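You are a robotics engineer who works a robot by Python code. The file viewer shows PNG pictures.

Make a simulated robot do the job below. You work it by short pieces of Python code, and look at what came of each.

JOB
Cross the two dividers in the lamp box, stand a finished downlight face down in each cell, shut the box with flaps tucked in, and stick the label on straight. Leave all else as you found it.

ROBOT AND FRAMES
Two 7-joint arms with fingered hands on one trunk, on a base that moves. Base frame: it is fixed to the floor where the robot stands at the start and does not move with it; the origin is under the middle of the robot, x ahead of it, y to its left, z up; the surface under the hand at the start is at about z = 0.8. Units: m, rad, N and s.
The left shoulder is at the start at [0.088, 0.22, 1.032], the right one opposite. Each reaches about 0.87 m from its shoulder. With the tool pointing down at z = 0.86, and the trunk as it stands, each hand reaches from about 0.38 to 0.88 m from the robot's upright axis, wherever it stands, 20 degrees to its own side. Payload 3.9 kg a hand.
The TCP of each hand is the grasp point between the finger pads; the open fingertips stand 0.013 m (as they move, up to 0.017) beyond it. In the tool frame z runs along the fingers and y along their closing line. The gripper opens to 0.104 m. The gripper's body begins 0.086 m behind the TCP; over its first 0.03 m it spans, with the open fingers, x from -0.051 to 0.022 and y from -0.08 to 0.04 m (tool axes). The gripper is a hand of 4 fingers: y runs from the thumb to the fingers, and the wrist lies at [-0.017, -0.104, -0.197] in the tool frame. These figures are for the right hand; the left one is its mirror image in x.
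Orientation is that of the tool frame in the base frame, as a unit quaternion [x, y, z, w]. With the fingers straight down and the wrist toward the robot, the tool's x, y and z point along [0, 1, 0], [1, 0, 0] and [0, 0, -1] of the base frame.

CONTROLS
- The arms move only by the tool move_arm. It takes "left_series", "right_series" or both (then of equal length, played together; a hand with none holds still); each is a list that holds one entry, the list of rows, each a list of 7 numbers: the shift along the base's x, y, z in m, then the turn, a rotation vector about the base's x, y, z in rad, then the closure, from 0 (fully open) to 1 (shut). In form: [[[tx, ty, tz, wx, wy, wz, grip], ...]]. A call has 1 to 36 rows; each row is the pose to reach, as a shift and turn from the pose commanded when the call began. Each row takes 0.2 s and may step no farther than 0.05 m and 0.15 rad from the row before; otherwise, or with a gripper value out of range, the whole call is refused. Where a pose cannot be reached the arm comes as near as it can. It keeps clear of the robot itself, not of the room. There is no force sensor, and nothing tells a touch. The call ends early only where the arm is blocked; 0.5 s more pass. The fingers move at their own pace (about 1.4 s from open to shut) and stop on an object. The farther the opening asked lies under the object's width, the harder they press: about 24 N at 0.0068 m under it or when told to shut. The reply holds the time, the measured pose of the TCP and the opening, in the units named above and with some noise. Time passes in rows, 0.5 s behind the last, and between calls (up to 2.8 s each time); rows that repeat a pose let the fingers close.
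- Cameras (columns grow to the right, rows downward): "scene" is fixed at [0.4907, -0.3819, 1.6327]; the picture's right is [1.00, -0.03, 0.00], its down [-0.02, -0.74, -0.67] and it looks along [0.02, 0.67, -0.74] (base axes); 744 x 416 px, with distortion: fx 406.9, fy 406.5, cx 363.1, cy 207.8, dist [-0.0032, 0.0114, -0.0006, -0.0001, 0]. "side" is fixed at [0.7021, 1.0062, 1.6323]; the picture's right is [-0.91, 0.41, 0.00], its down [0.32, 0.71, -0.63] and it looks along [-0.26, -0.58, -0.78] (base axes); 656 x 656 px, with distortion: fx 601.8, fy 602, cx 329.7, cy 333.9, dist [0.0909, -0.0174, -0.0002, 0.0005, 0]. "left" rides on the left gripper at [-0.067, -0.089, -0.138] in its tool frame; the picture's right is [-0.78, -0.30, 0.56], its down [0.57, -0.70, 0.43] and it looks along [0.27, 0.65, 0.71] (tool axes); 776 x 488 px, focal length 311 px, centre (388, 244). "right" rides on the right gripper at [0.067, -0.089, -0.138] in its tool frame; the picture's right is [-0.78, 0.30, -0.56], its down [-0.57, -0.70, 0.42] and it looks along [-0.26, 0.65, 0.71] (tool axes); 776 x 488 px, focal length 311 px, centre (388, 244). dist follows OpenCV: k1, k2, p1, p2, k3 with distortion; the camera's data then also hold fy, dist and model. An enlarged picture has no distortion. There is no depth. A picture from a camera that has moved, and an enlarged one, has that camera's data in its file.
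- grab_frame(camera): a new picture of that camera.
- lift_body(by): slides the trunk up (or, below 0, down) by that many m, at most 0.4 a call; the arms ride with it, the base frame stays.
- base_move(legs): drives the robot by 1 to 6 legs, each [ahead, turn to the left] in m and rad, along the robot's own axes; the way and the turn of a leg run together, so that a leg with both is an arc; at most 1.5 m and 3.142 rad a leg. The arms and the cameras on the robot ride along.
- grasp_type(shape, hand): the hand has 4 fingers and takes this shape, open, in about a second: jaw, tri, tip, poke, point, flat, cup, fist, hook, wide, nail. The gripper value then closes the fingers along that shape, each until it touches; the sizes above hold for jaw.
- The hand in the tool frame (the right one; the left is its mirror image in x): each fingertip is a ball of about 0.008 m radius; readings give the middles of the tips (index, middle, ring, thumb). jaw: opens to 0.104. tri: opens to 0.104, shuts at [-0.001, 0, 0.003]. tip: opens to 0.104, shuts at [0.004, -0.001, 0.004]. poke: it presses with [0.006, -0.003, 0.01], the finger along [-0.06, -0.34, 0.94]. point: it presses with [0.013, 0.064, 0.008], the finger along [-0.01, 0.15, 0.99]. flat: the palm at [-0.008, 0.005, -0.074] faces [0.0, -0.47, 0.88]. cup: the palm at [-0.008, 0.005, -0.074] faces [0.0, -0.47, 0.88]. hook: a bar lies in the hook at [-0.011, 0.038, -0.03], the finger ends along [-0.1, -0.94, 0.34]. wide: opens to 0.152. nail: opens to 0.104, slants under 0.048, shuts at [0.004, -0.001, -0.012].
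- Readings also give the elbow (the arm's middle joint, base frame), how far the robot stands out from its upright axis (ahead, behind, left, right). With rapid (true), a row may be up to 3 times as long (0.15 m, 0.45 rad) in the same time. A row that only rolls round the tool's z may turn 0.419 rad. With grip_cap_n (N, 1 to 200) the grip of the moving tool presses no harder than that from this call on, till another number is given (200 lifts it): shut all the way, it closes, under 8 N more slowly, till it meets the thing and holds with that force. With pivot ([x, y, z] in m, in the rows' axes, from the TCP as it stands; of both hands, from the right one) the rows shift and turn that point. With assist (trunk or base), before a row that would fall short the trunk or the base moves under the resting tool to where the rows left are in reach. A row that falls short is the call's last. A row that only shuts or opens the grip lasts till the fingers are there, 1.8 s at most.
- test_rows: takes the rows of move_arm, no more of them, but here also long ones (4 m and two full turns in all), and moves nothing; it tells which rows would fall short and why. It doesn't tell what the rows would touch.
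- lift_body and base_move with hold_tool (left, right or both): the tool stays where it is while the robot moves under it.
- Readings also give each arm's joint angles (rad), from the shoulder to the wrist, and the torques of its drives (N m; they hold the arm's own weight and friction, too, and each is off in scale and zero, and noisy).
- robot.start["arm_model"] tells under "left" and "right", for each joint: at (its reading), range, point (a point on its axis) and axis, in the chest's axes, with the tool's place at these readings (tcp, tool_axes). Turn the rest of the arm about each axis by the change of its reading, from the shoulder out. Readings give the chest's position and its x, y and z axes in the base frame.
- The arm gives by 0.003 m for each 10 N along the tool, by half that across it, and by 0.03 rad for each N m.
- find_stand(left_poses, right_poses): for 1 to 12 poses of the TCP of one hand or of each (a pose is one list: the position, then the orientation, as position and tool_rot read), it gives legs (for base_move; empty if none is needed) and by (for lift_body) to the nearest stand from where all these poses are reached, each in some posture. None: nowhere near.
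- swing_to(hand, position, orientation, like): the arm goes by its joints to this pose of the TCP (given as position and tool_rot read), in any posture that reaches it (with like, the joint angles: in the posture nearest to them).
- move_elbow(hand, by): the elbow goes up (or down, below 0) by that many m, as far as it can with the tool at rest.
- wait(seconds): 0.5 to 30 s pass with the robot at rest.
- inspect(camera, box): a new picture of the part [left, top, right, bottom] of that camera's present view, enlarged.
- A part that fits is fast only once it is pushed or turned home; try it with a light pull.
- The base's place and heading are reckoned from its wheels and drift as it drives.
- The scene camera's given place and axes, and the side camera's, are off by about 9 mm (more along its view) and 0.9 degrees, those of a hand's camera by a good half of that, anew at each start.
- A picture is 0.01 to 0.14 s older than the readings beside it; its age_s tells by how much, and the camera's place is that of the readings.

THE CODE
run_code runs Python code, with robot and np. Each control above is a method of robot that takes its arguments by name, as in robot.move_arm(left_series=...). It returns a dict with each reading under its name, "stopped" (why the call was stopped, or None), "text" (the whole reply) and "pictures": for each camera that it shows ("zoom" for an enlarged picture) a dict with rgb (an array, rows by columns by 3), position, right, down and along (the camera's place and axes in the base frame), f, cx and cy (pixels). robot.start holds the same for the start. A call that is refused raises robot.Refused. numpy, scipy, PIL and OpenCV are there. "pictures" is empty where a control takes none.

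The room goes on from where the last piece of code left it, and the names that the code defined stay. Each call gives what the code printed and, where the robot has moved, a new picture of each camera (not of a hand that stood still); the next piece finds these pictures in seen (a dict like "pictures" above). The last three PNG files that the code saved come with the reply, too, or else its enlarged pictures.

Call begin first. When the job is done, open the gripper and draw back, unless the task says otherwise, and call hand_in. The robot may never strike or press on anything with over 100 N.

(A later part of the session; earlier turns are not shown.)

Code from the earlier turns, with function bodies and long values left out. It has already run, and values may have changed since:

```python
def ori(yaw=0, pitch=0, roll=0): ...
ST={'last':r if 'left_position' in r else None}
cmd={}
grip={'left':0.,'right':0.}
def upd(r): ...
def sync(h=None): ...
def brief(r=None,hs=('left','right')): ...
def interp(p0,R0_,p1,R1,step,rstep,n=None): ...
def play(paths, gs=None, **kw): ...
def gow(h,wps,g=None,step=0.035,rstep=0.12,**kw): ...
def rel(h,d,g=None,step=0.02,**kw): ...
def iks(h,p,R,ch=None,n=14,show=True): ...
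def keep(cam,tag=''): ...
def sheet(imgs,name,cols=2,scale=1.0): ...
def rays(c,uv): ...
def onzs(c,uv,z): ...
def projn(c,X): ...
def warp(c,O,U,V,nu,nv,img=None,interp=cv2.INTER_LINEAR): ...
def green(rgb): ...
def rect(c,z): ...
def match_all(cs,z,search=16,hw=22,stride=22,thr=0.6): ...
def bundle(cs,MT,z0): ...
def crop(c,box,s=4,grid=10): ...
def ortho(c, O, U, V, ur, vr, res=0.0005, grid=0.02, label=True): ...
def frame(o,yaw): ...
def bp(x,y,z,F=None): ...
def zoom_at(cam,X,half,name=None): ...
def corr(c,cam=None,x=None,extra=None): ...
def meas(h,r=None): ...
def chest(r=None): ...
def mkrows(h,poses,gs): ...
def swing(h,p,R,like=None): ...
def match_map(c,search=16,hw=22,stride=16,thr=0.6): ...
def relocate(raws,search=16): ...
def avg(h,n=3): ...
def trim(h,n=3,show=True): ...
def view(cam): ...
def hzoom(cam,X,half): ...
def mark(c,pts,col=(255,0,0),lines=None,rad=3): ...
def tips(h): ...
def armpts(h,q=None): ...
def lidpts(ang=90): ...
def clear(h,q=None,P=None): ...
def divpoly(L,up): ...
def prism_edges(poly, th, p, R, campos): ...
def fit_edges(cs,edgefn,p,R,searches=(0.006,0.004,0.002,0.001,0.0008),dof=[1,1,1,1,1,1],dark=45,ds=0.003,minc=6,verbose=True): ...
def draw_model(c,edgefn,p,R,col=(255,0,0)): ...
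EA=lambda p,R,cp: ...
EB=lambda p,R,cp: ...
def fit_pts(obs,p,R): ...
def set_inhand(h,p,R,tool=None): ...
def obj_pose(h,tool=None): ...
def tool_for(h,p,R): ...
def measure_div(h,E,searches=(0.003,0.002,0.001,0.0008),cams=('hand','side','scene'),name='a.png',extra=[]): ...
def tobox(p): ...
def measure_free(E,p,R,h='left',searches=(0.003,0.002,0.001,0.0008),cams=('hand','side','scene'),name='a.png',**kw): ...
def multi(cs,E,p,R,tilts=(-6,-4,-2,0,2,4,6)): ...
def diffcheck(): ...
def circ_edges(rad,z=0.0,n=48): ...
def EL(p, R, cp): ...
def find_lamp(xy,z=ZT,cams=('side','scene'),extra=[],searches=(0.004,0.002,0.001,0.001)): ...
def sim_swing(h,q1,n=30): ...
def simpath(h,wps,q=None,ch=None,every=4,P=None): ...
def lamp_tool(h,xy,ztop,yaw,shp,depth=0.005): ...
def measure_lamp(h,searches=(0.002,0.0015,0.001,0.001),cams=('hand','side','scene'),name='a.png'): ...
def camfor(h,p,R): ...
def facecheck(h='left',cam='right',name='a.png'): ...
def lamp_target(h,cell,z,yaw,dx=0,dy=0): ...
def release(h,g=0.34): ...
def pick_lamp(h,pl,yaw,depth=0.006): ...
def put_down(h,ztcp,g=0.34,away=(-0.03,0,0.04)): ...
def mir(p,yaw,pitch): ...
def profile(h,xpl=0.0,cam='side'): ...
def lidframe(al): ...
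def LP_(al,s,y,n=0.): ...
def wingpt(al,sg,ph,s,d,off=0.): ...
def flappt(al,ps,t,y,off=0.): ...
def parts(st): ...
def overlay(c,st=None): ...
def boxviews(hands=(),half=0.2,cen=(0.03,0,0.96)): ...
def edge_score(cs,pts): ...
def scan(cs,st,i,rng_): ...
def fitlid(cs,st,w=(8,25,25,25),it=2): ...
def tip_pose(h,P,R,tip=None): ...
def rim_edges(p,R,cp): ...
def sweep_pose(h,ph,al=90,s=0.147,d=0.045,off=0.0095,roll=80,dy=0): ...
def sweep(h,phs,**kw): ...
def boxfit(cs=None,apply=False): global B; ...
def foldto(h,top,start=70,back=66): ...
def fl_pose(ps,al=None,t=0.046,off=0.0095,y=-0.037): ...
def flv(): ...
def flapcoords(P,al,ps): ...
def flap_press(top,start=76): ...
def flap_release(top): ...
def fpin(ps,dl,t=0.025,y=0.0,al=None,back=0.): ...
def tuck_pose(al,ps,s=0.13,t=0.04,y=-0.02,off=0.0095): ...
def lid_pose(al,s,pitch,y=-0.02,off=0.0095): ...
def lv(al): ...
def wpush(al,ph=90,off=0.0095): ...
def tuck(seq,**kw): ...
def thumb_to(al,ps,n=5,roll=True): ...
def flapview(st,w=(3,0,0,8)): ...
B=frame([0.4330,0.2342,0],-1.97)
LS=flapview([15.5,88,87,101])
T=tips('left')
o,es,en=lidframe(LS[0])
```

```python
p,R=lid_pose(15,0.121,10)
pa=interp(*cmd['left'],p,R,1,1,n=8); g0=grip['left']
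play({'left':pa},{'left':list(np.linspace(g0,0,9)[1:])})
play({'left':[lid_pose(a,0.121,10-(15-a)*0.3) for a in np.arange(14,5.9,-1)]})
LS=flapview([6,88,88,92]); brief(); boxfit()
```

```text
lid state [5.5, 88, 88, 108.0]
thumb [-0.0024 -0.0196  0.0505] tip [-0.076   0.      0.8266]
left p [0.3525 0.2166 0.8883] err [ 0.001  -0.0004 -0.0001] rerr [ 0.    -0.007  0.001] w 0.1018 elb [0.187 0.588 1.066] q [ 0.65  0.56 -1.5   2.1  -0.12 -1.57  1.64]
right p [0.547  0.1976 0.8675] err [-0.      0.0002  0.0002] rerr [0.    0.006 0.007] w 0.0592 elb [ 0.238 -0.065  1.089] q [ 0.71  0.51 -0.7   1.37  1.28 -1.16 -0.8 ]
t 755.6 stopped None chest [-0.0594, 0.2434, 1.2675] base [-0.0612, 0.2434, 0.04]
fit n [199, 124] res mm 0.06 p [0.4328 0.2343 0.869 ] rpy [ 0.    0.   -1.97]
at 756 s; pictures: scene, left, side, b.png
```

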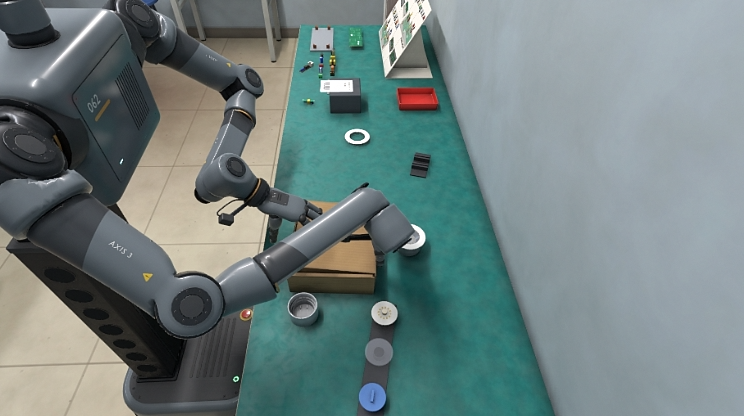

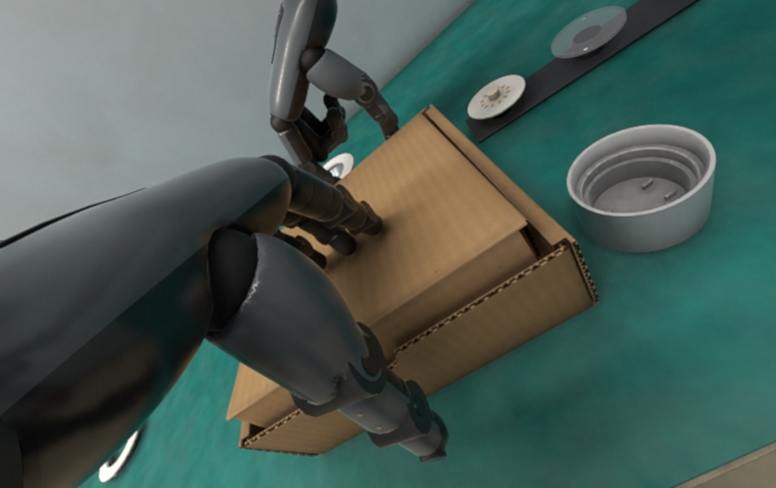

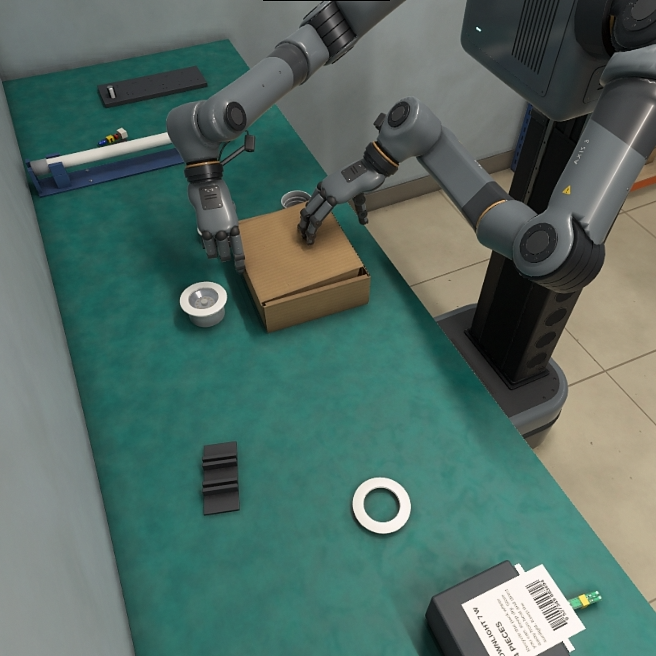

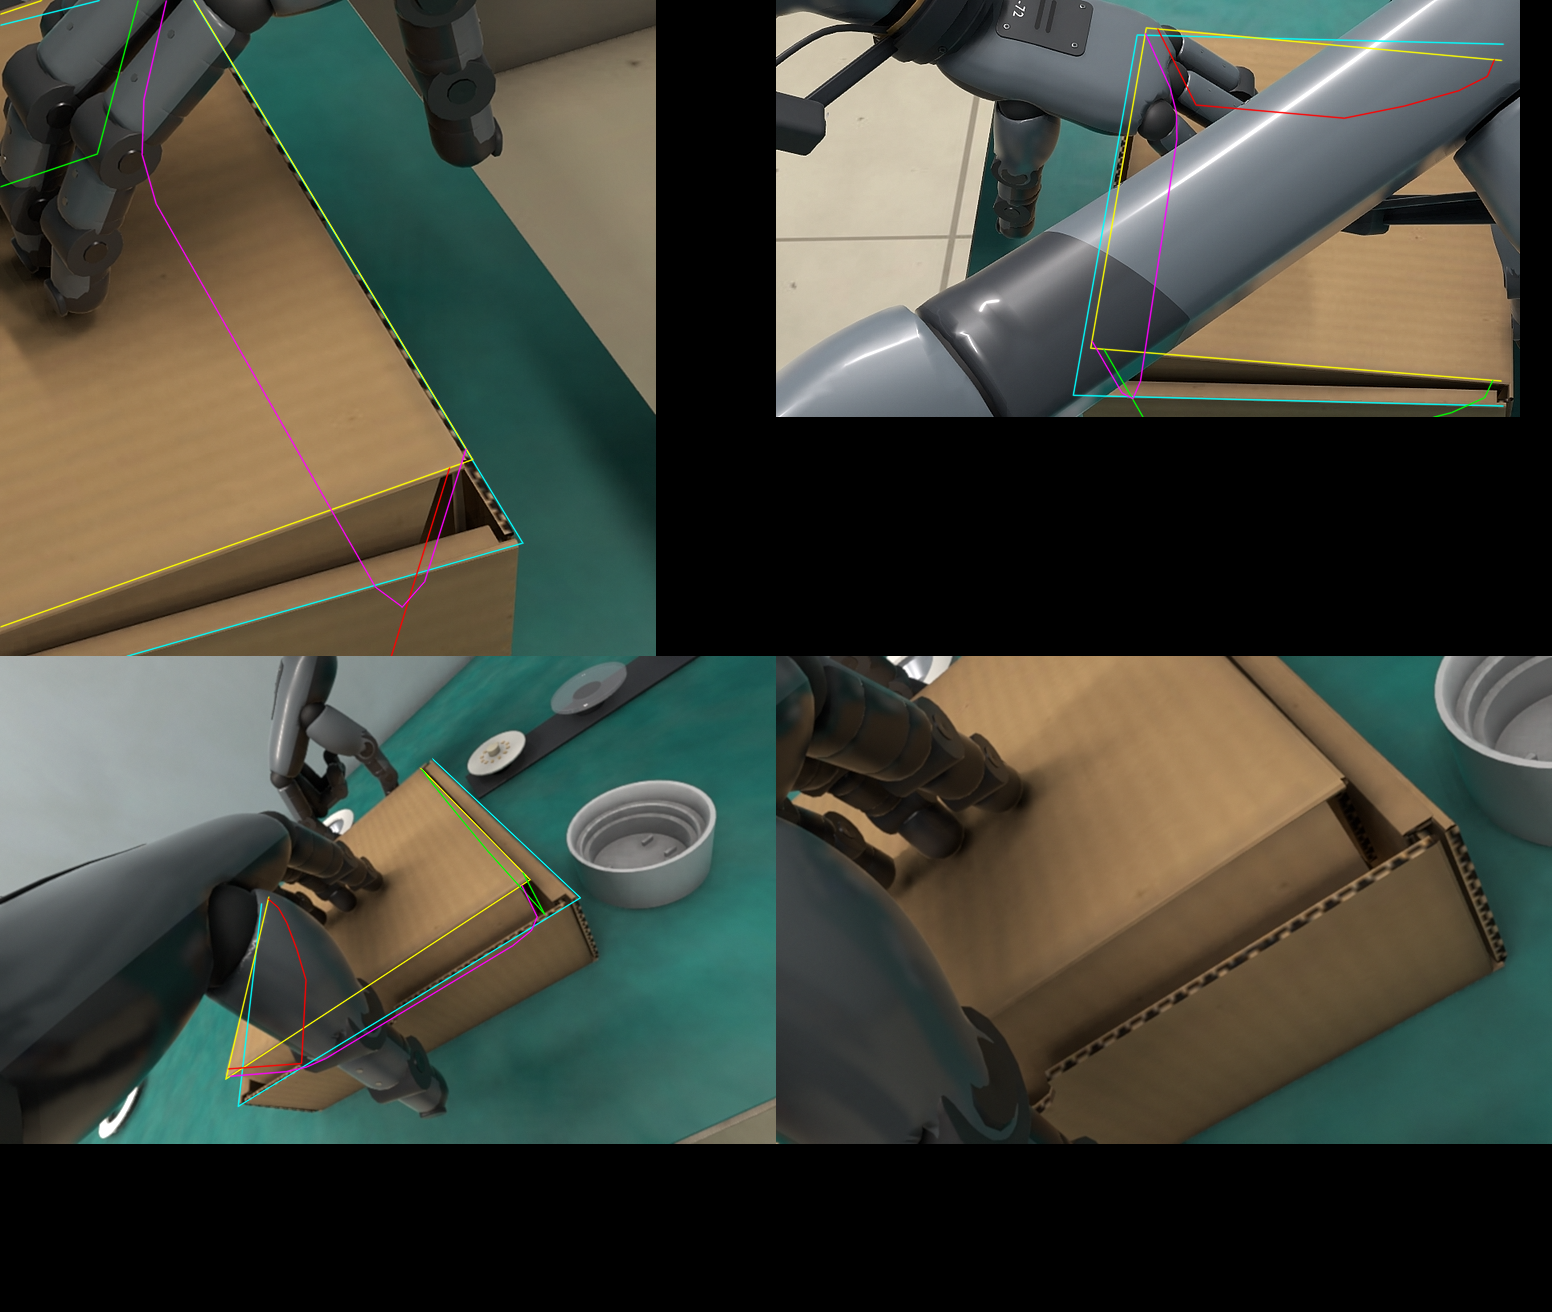

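```python
rel('right',B['ex']*0.006,step=0.003); rel('right',[0,0,0.09],step=0.02)
play({'left':[lid_pose(a,0.121,7) for a in np.arange(5,-0.6,-0.5)]})
gow('right',[(np.array([0.55,0.05,1.0]),ori(60,0,0)),(np.array([0.45,-0.10,1.05]),ori(20,0,0))])
brief(); boxfit(); print(tobox(tips('left')))
def closeup():
    vs=[zoom_at('side',bp(-0.05,0.08,0.87),0.06),zoom_at('scene',bp(0,-0.03,0.87),0.09),view('left'),hzoom('left',bp(-0.09,-0.07,0.87),0.04)]
    return vs
vs=closeup(); sheet([c['rgb'] for c in vs],'b.png',cols=2)
```

```text
left p [0.3498 0.2182 0.8736] err [ 0.0001  0.0011 -0.0015] rerr [ 0.002 -0.002  0.001] w 0.1016 elb [0.18  0.587 1.064] q [ 0.63  0.56 -1.51  2.07 -0.14 -1.54  1.65]
right p [ 0.4499 -0.1007  1.0503] err [-0.0001 -0.0007  0.0003] rerr [0.001 0.002 0.003] w 0.0592 elb [ 0.036 -0.244  1.151] q [-0.11  1.14  0.18  2.22  1.14 -1.24  0.2 ]
t 763.2 stopped None chest [-0.0575, 0.2422, 1.2664] base [-0.0611, 0.2434, 0.04]
fit n [223, 246] res mm 0.16 p [0.4347 0.2341 0.869 ] rpy [ 0.    0.   -1.94]
[[-0.0247 -0.0306  0.878 ]
 [-0.0228 -0.0082  0.877 ]
 [-0.023   0.0156  0.8806]
 [-0.1423 -0.0181  0.8654]]
at 763 s; pictures: scene, right, left, side, b.png
```

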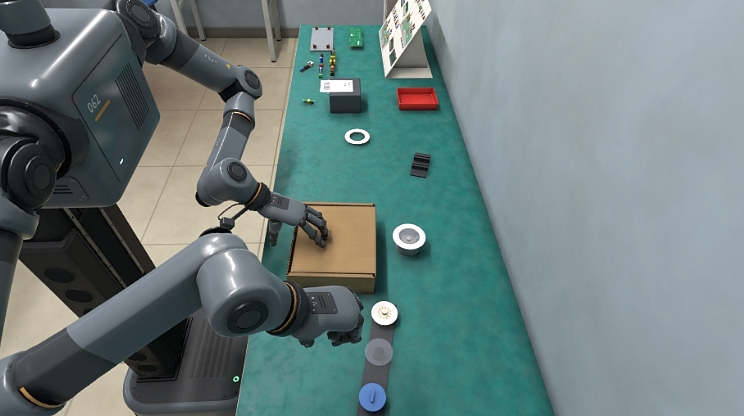

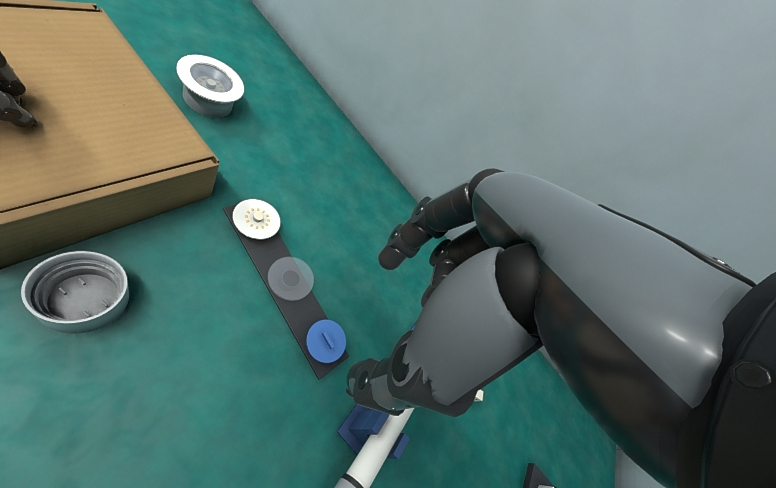

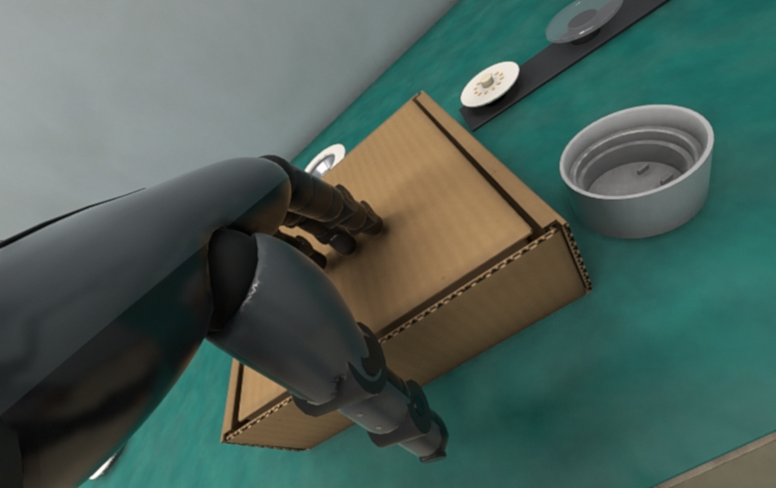

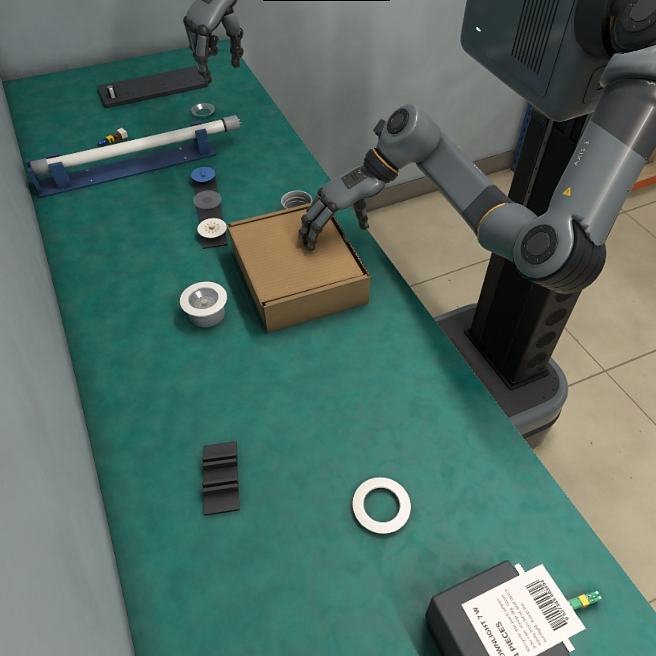

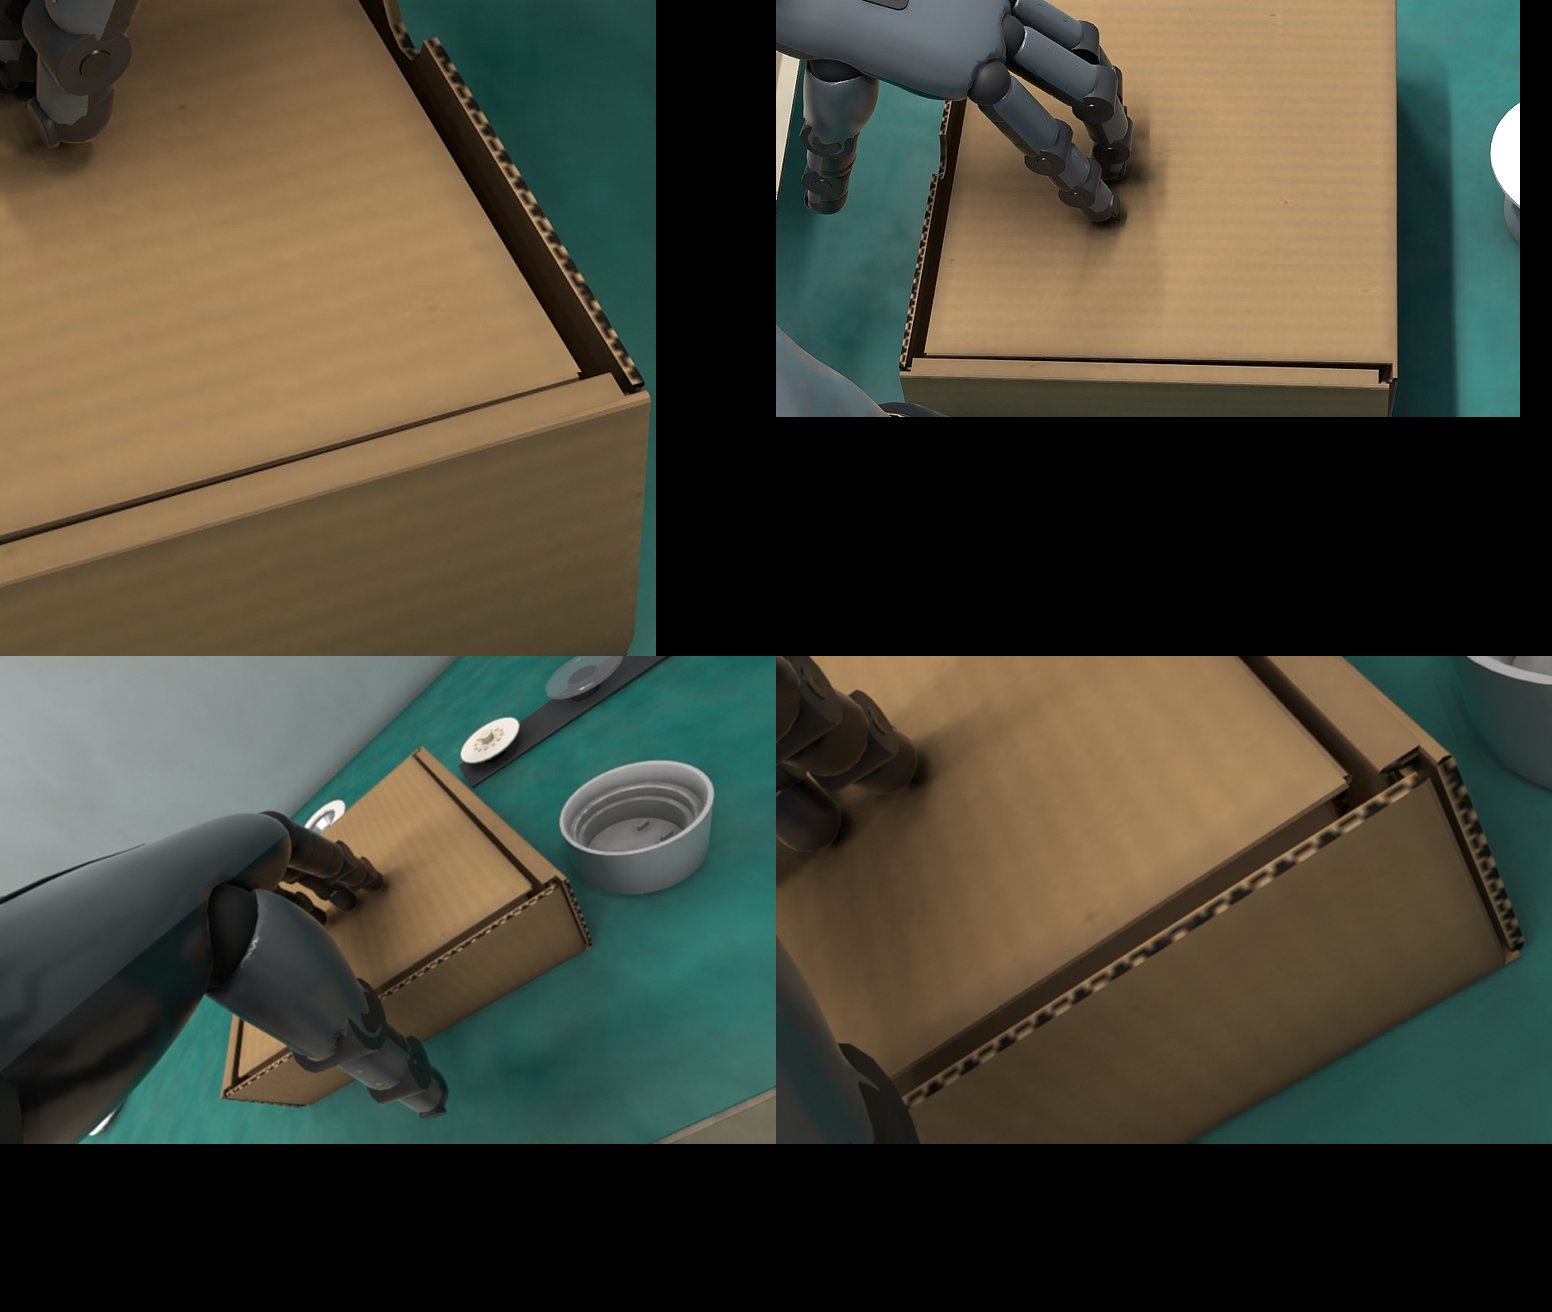

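```python
rel('left',[0,0,0.012],step=0.002)
v1=closeup()
rel('left',[0,0,0.04],step=0.01)
upd(robot.wait(seconds=3))
vs=closeup(); sheet([v1[0]['rgb'],v1[3]['rgb'],vs[0]['rgb'],vs[3]['rgb']],'b.png',cols=2)
```

```text
at 769 s; pictures: scene, left, side, b.png
```

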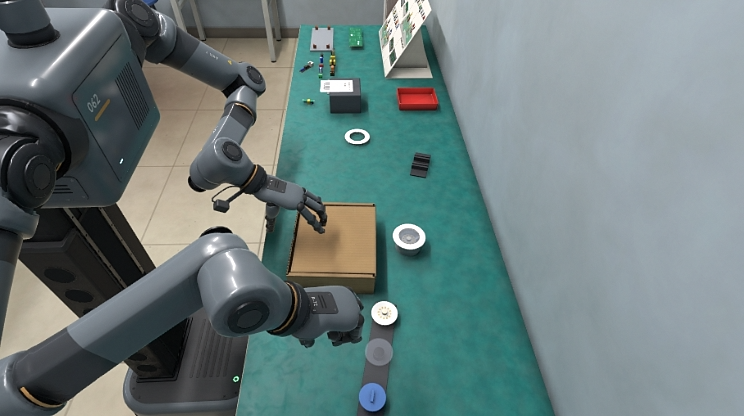

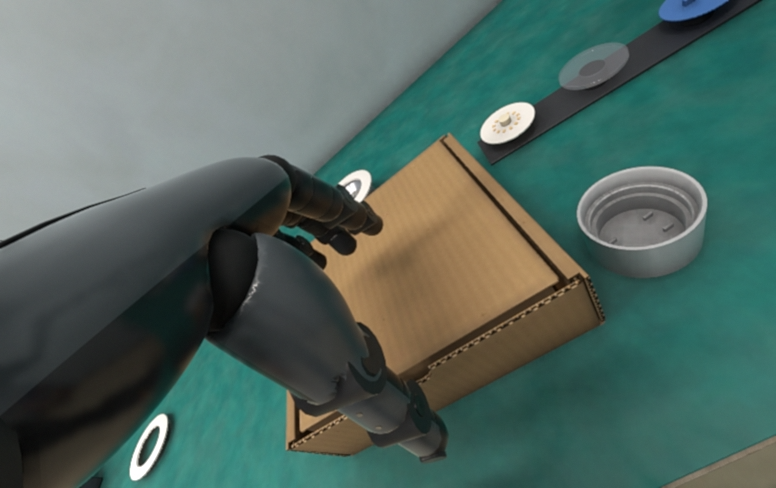

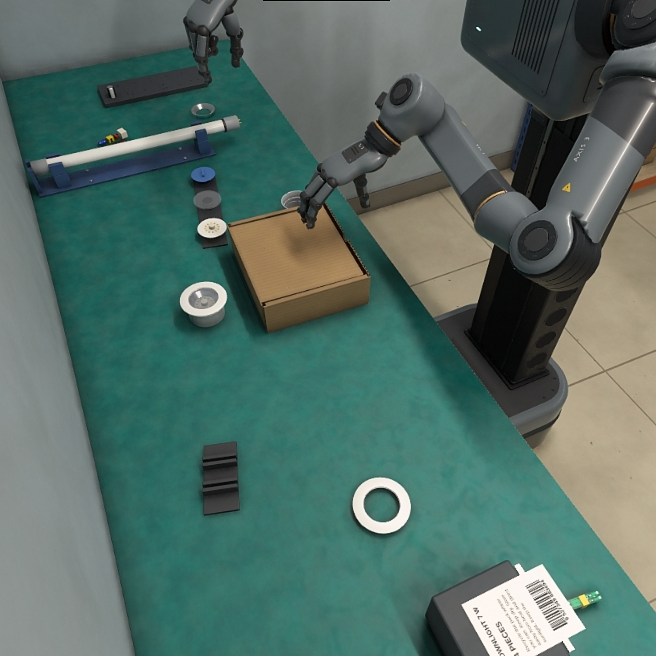

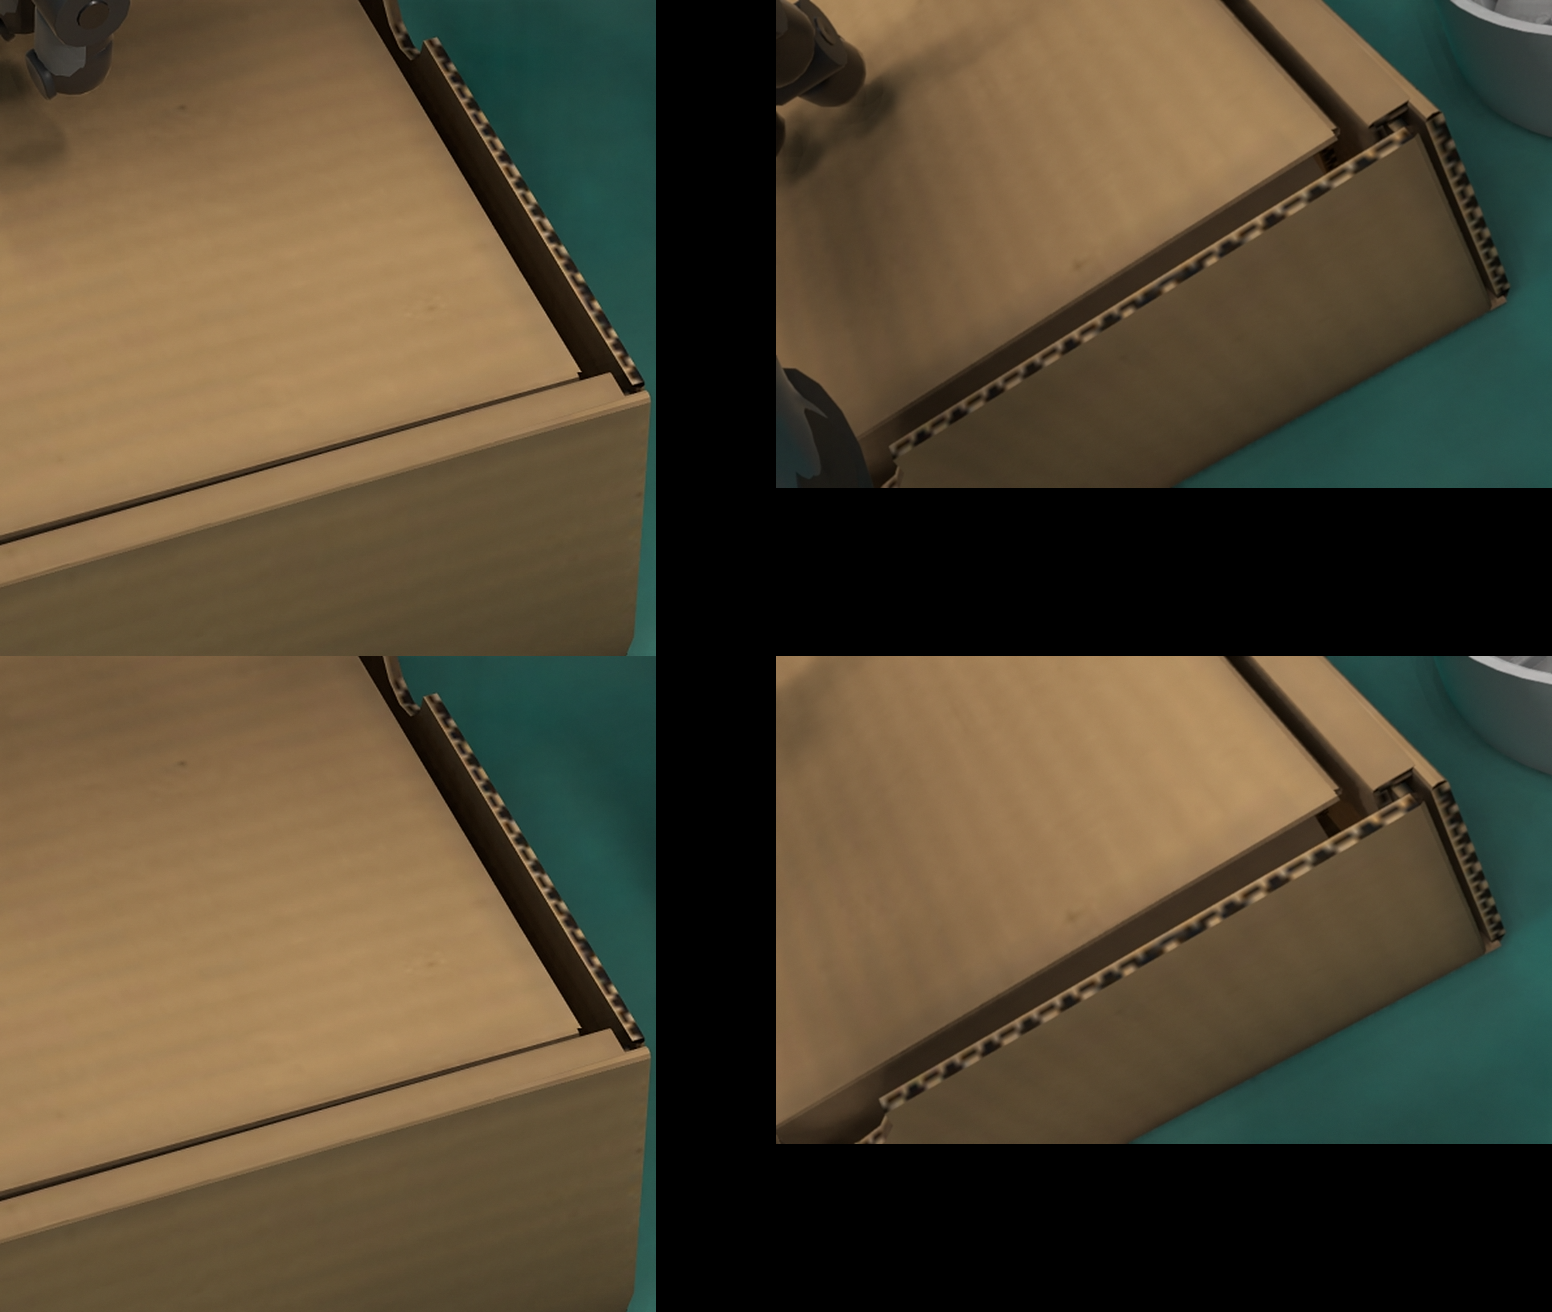

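```python
rel('left',[0,0,0.08])
wps=[(np.array([0.40,0.55,1.05]),ori(10,20,0)),(np.array([0.36,0.80,1.02]),ori(15,35,0))]
simpath('left',wps,every=5,P=np.array([[5,5,5.]]))
gow('left',wps); trim('left')
LC=np.array([0.42,0.918,0.873])
zs=zoom_at('side',LC+[0,-0.01,0],0.075); zc=zoom_at('scene',LC,0.09); zl=hzoom('left',LC,0.07)
sheet([zs['rgb'],zc['rgb'],zl['rgb']],'a.png')
```

```text
[0.355 0.25  1.011] e 0.000 mg 0.12 [ 0.69  0.64 -1.26  2.4   0.05 -1.81  1.48] [7.537 7.537 7.609 7.677 7.681 7.758]
[0.37  0.35  1.024] e 0.026 mg 0.00 [ 0.42  0.92 -1.03  2.51 -0.03 -1.64  1.35] [7.538 7.538 7.589 7.617 7.613 7.693]
[0.375 0.384 1.029] e 0.046 mg 0.00 [ 0.26  0.96 -0.87  2.51 -0.06 -1.57  1.27] [7.559 7.559 7.596 7.596 7.589 7.67 ]
[0.38  0.417 1.033] e 0.057 mg 0.00 [ 0.09  0.96 -0.7   2.51 -0.07 -1.49  1.18] [7.584 7.584 7.607 7.576 7.567 7.648]
[0.385 0.45  1.037] e 0.060 mg 0.00 [-0.05  0.94 -0.53  2.51 -0.06 -1.41  1.09] [7.609 7.602 7.617 7.556 7.545 7.626]
[0.39  0.483 1.041] e 0.057 mg 0.00 [-0.16  0.93 -0.38  2.51 -0.02 -1.32  1.02] [7.629 7.609 7.601 7.537 7.524 7.605]
[0.395 0.517 1.046] e 0.046 mg 0.00 [-0.25  0.92 -0.24  2.51  0.03 -1.24  0.97] [7.641 7.61  7.582 7.518 7.504 7.585]
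[0.4  0.55 1.05] e 0.026 mg 0.00 [-0.33  0.93 -0.12  2.51  0.08 -1.16  0.93] [7.648 7.608 7.564 7.501 7.485 7.567]
[0.395 0.581 1.046] e 0.010 mg 0.00 [-0.44  0.91 -0.01  2.51  0.09 -1.04  0.9 ] [7.657 7.619 7.559 7.497 7.478 7.562]
[0.37  0.738 1.028] e 0.000 mg 0.22 [-0.73  0.79  0.34  2.29  0.25 -0.5   0.69] [7.659 7.651 7.523 7.469 7.437 7.52 ]
[0.36 0.8  1.02] e 0.000 mg 0.37 [-0.75  0.8   0.41  2.14  0.36 -0.31  0.6 ] [7.659 7.647 7.508 7.458 7.421 7.503]
worst clear 7.421 margin 0.0
trim left [  26.5 -340.3   17.4]
at 775 s; pictures: scene, left, side, a.png
```

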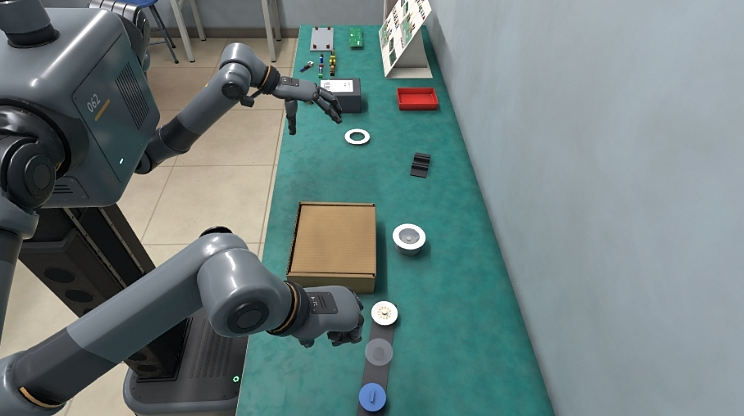

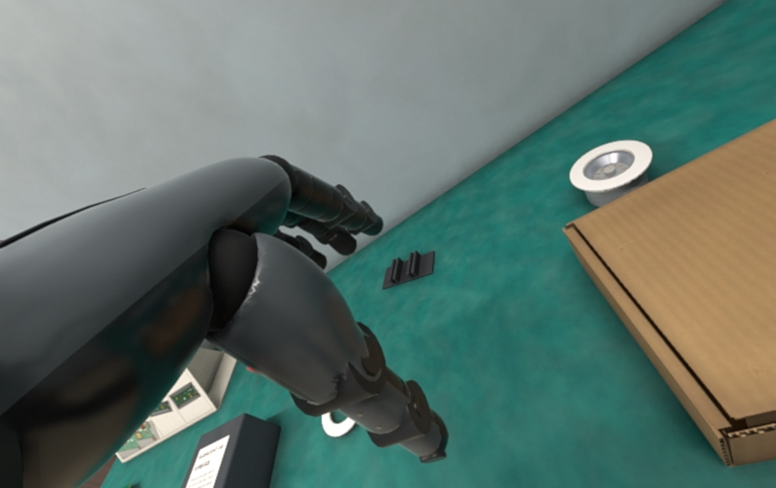

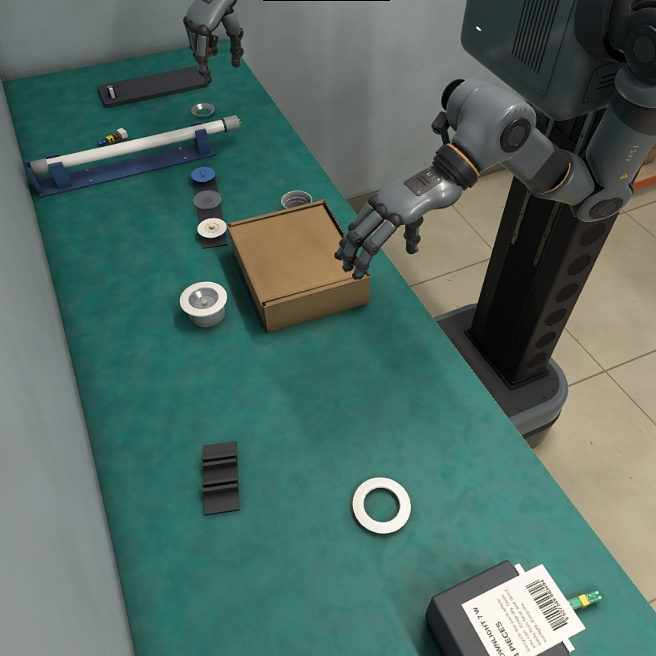

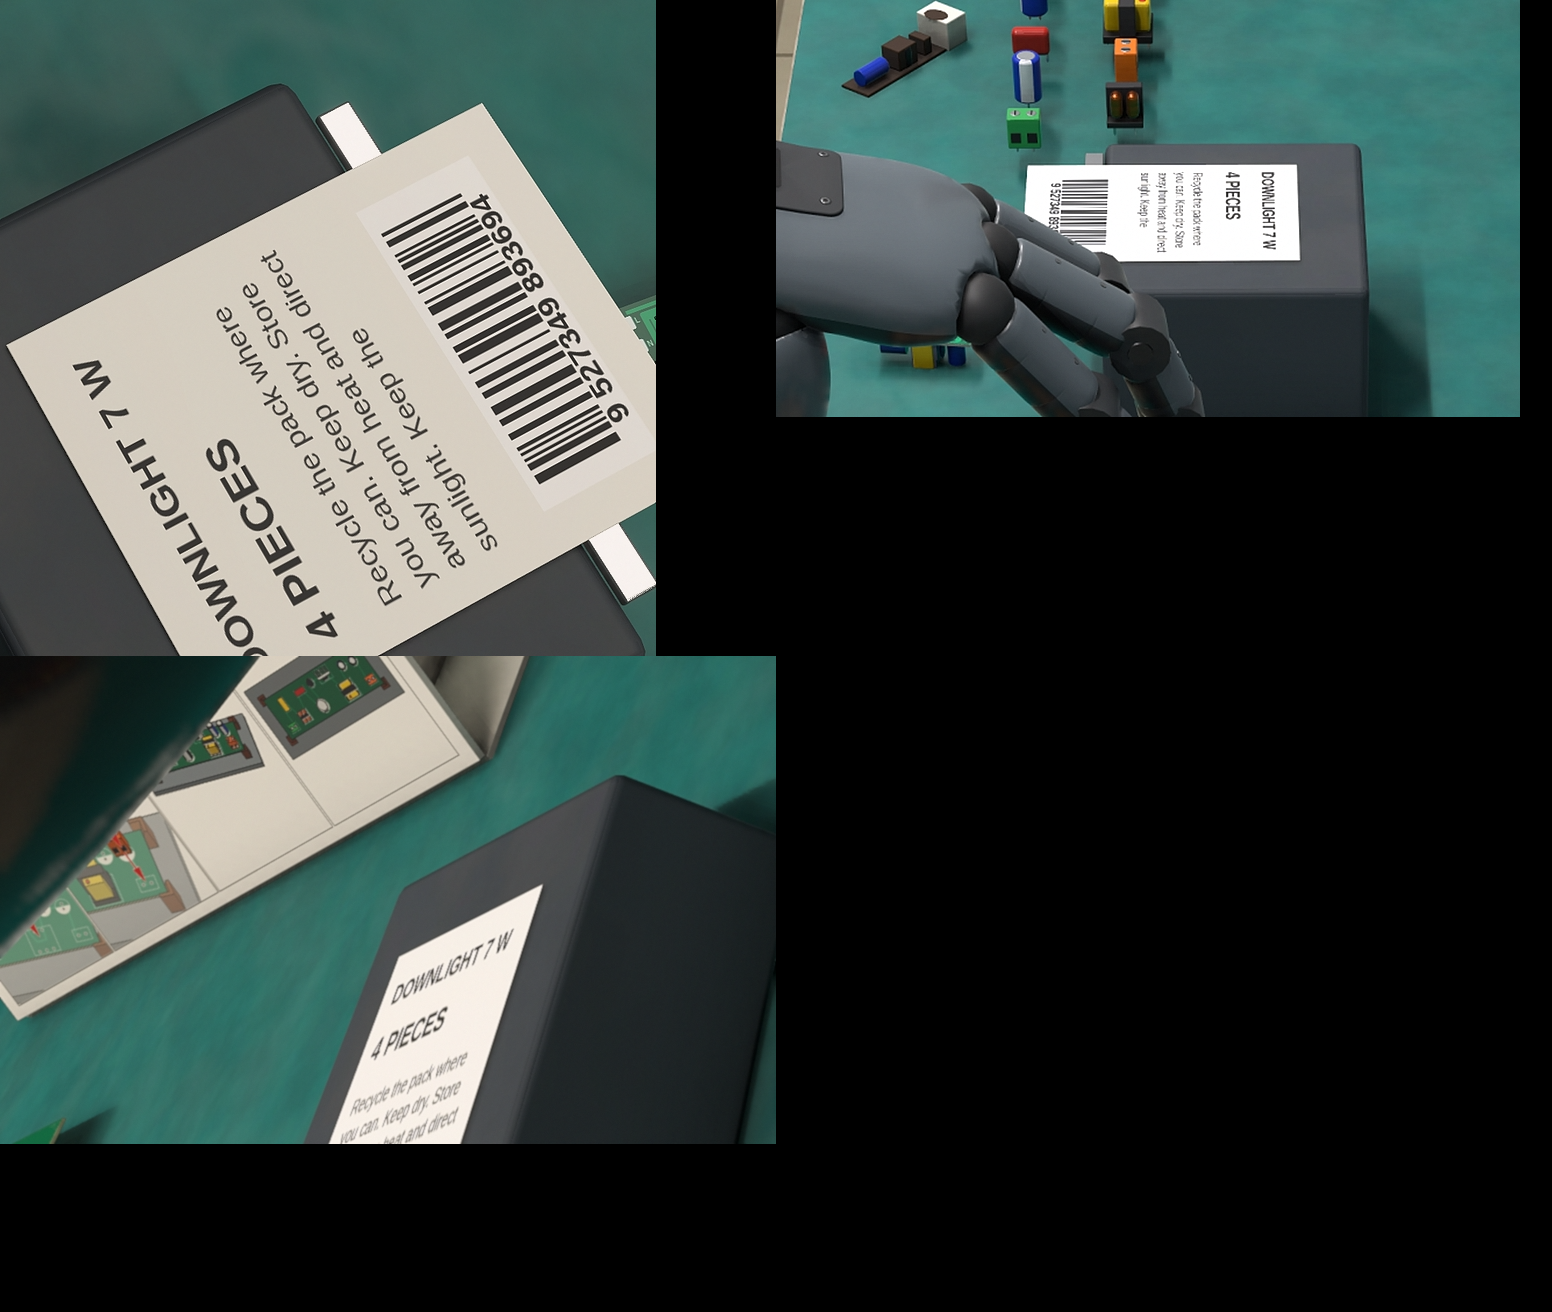

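```python
print(ST['last']['text'][:1500]); brief()
```

```text
time_s: 774.7
left_position: [0.3864, 0.4625, 1.0374]
left_tool_rot: [0.655, 0.742, 0.109, 0.094]
left_width: 0.1016
left_shape: jaw
left_fingertips: [[-0.0118, 0.0579, 0.0028], [0.0106, 0.0597, 0.0041], [0.0344, 0.06, 0.0005], [0.0008, -0.0603, 0.0007]]
left_joint angles: [-0.264, -0.136, -0.372, 2.51, -0.408, -1.37, 0.117]
left_joint torques: [4.63, -2.69, -2.05, 7.64, -0.68, 0.67, 0.04]
left_elbow: [-0.0409, 0.4118, 0.9869]
left hand out of reach, approached as far as the arm can: row 1 (row 1: the arm would meet the robot's body; short by 0.035 m and 0.035 rad)
right_position: [0.4517, -0.0968, 1.0502]
right_tool_rot: [0.571, 0.821, -0.001, -0.002]
right_width: 0.0592
right_shape: tip
right_fingertips: [[0.0102, 0.0358, 0.0059], [-0.011, -0.0041, -0.046], [-0.0304, -0.0063, -0.0535], [0.0001, -0.0368, 0.0032]]
right_joint angles: [-0.11, 1.141, 0.175, 2.225, 1.138, -1.237, 0.194]
right_joint torques: [9.07, 10.21, 12.03, 4.31, -0.85, 0.91, 0.07]
right_elbow: [0.0335, -0.2429, 1.149]
left joints allow a turn about the tool's z of: [0.0, 0.0]
trunk travel left (down, up): [-0.72, 0.22]
robot x, y, heading: [-0.0611, 0.2434, 0.04]
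stands out: [0.55, 0.238, 0.289, 0.567]
chest position: [-0.06, 0.2426, 1.2673]
chest axes: [[0.9993, 0.0361, -0.0001], [-0.0361, 0.9993, 0.0001], [0.0001, -0.0001, 1.0]]
left p [0.3866 0.4597 1.0374] err [ 0.0266 -0.3403  0.0174] rerr [-0.058  0.317 -0.139] w 0.1016 elb [-0.041  0.412  0.987] q [-0.26 -0.14 -0.37  2.51 -0.41 -1.37  0.12]
right p [ 0.4499 -0.0999  1.0502] err [-0.0001  0.0001  0.0002] rerr [0.001 0.004 0.003] w 0.0592 elb [ 0.034 -0.243  1.149] q [-0.11  1.14  0.18  2.22  1.14 -1.24  0.19]
t 774.7 stopped None chest [-0.06, 0.2426, 1.2673] base [-0.0611, 0.2434, 0.04]
at 775 s; pictures: none, as the robot has not moved
```

```python
_play=play
def play(paths,gs=None,**kw):
    r=_play(paths,gs,**kw)
    if 'out of reach' in r['text'] or 'falls short' in r['text']:
        print([l for l in r['text'].split('\n') if 'reach' in l or 'short' in l])
        for h in paths: sync(h)
        raise RuntimeError('short')
    return r
sync('left')
cp,cR=chest()
for dz in (0,-0.12,-0.22):
  ch=(cp+[0,0,dz],cR)
  for yw,pi in ((1,65),(1,75)):
    print('dz',dz,'pick',yw,pi); iks('left',[0.372,0.918,0.874],ori(yw,pi,0),ch=ch,n=10)
  print('place'); iks('left',[0.39,0.235,0.905],ori(-2,70,0),ch=ch,n=10)
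PCB=np.array([0.33,0.92,0.805])
sheet([zoom_at('side',PCB,0.05)['rgb'],zoom_at('scene',PCB+[0.02,0,0.03],0.09)['rgb']],'a.png')
```

```text
dz 0 pick 1 65
left [ 0.21  0.54  1.38  0.73  1.74 -1.4  -1.9 ] margin 0.61 elbow [0.06 0.64 1.04]
left [ 0.    0.95 -0.61  0.62  0.81  1.26  0.52] margin 0.59 elbow [0.02 0.69 1.08]
left [ 0.04  0.76 -0.08  0.44  0.21  1.27  0.68] margin 0.40 elbow [0.04 0.67 1.06]
left [ 0.28  0.96 -1.32  0.07 -1.83 -1.46 -2.25] margin 0.04 elbow [0.08 0.69 1.09]
dz 0 pick 1 75
place
left [ 0.15  0.42 -1.24  1.47 -1.75 -1.31  2.15] margin 0.70 elbow [0.06 0.56 1.  ]
left [-0.24  0.23 -0.98  1.82  1.07  0.93 -1.24] margin 0.63 elbow [-0.06  0.5   0.98]
dz -0.12 pick 1 65
left [-0.22  1.55 -0.77  1.36  1.4   1.22  0.27] margin 0.78 elbow [-0.02  0.76  1.12]
left [ 0.1   0.37  1.26  1.37  1.75 -1.23 -1.45] margin 0.77 elbow [0.04 0.6  0.89]
left [-0.43  1.    0.07  1.23  0.49  0.87  0.61] margin 0.72 elbow [-0.08  0.71  1.  ]
dz -0.12 pick 1 75
left [-0.19  0.68  0.38  0.97 -0.06  1.08  0.83] margin 0.93 elbow [-0.03  0.66  0.93]
left [-0.33  1.07 -0.17  1.13  0.79  1.13  0.45] margin 0.82 elbow [-0.05  0.72  1.01]
left [ 0.09  0.45  1.    0.83 -0.87  1.27  1.1 ] margin 0.74 elbow [0.04 0.62 0.9 ]
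left [-0.19  1.37 -0.7   1.2   1.29  1.34  0.29] margin 0.67 elbow [-0.02  0.75  1.07]
left [ 0.19  0.37  1.38  1.22  1.85 -1.35 -1.61] margin 0.66 elbow [0.06 0.6  0.89]
place
left [ 0.11  0.48 -1.15  1.87 -1.65 -1.17  1.82] margin 0.64 elbow [0.04 0.58 0.88]
left [-0.41  0.17 -0.91  2.22  1.22  0.64 -1.6 ] margin 0.29 elbow [-0.1   0.48  0.88]
dz -0.22 pick 1 65
left [-0.19  0.6   0.78  1.27 -0.76  0.89  1.42] margin 0.96 elbow [-0.04  0.65  0.82]
left [ 0.07  0.41  1.21  1.63  1.69 -1.14 -1.16] margin 0.81 elbow [0.03 0.61 0.79]
left [-0.42  0.82  0.5   1.37 -0.15  0.72  1.1 ] margin 0.73 elbow [-0.09  0.68  0.87]
left [ 0.12  1.94 -1.23  1.63  1.64  1.31  0.29] margin 0.63 elbow [0.01 0.75 1.13]
left [ 0.09  1.9  -1.18  1.22 -1.61 -1.3  -2.47] margin 0.53 elbow [0.01 0.75 1.12]
dz -0.22 pick 1 75
left [ 0.04  0.45  1.02  1.16 -0.94  1.11  1.37] margin 0.85 elbow [0.02 0.61 0.8 ]
left [ 0.17  0.35  1.32  1.53  1.8  -1.22 -1.32] margin 0.76 elbow [0.06 0.59 0.79]
left [-0.37  1.76 -0.64  1.52  1.58  1.39  0.26] margin 0.61 elbow [-0.01  0.75  1.08]
left [-0.42  1.67 -0.48  1.11 -1.75 -1.33 -2.5 ] margin 0.50 elbow [-0.02  0.76  1.06]
left [-0.01  1.77 -1.06  1.13 -1.57 -1.44 -2.51] margin 0.49 elbow [0.01 0.76 1.08]
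left [2.89 2.12 2.38 1.38 1.49 1.4  0.29] margin 0.07 elbow [-0.    0.75  1.08]
place
left [ 0.04  0.39 -1.04  2.11 -1.56 -1.03  1.49] margin 0.40 elbow [0.03 0.55 0.77]
left [-0.88 -0.29 -1.03  2.4   0.8   0.1  -1.63] margin 0.11 elbow [-0.17  0.33  0.85]
left [-0.04  0.38 -0.96  2.48  1.8   0.97 -2.05] margin 0.03 elbow [0.   0.55 0.77]
at 775 s; pictures: a.png
```

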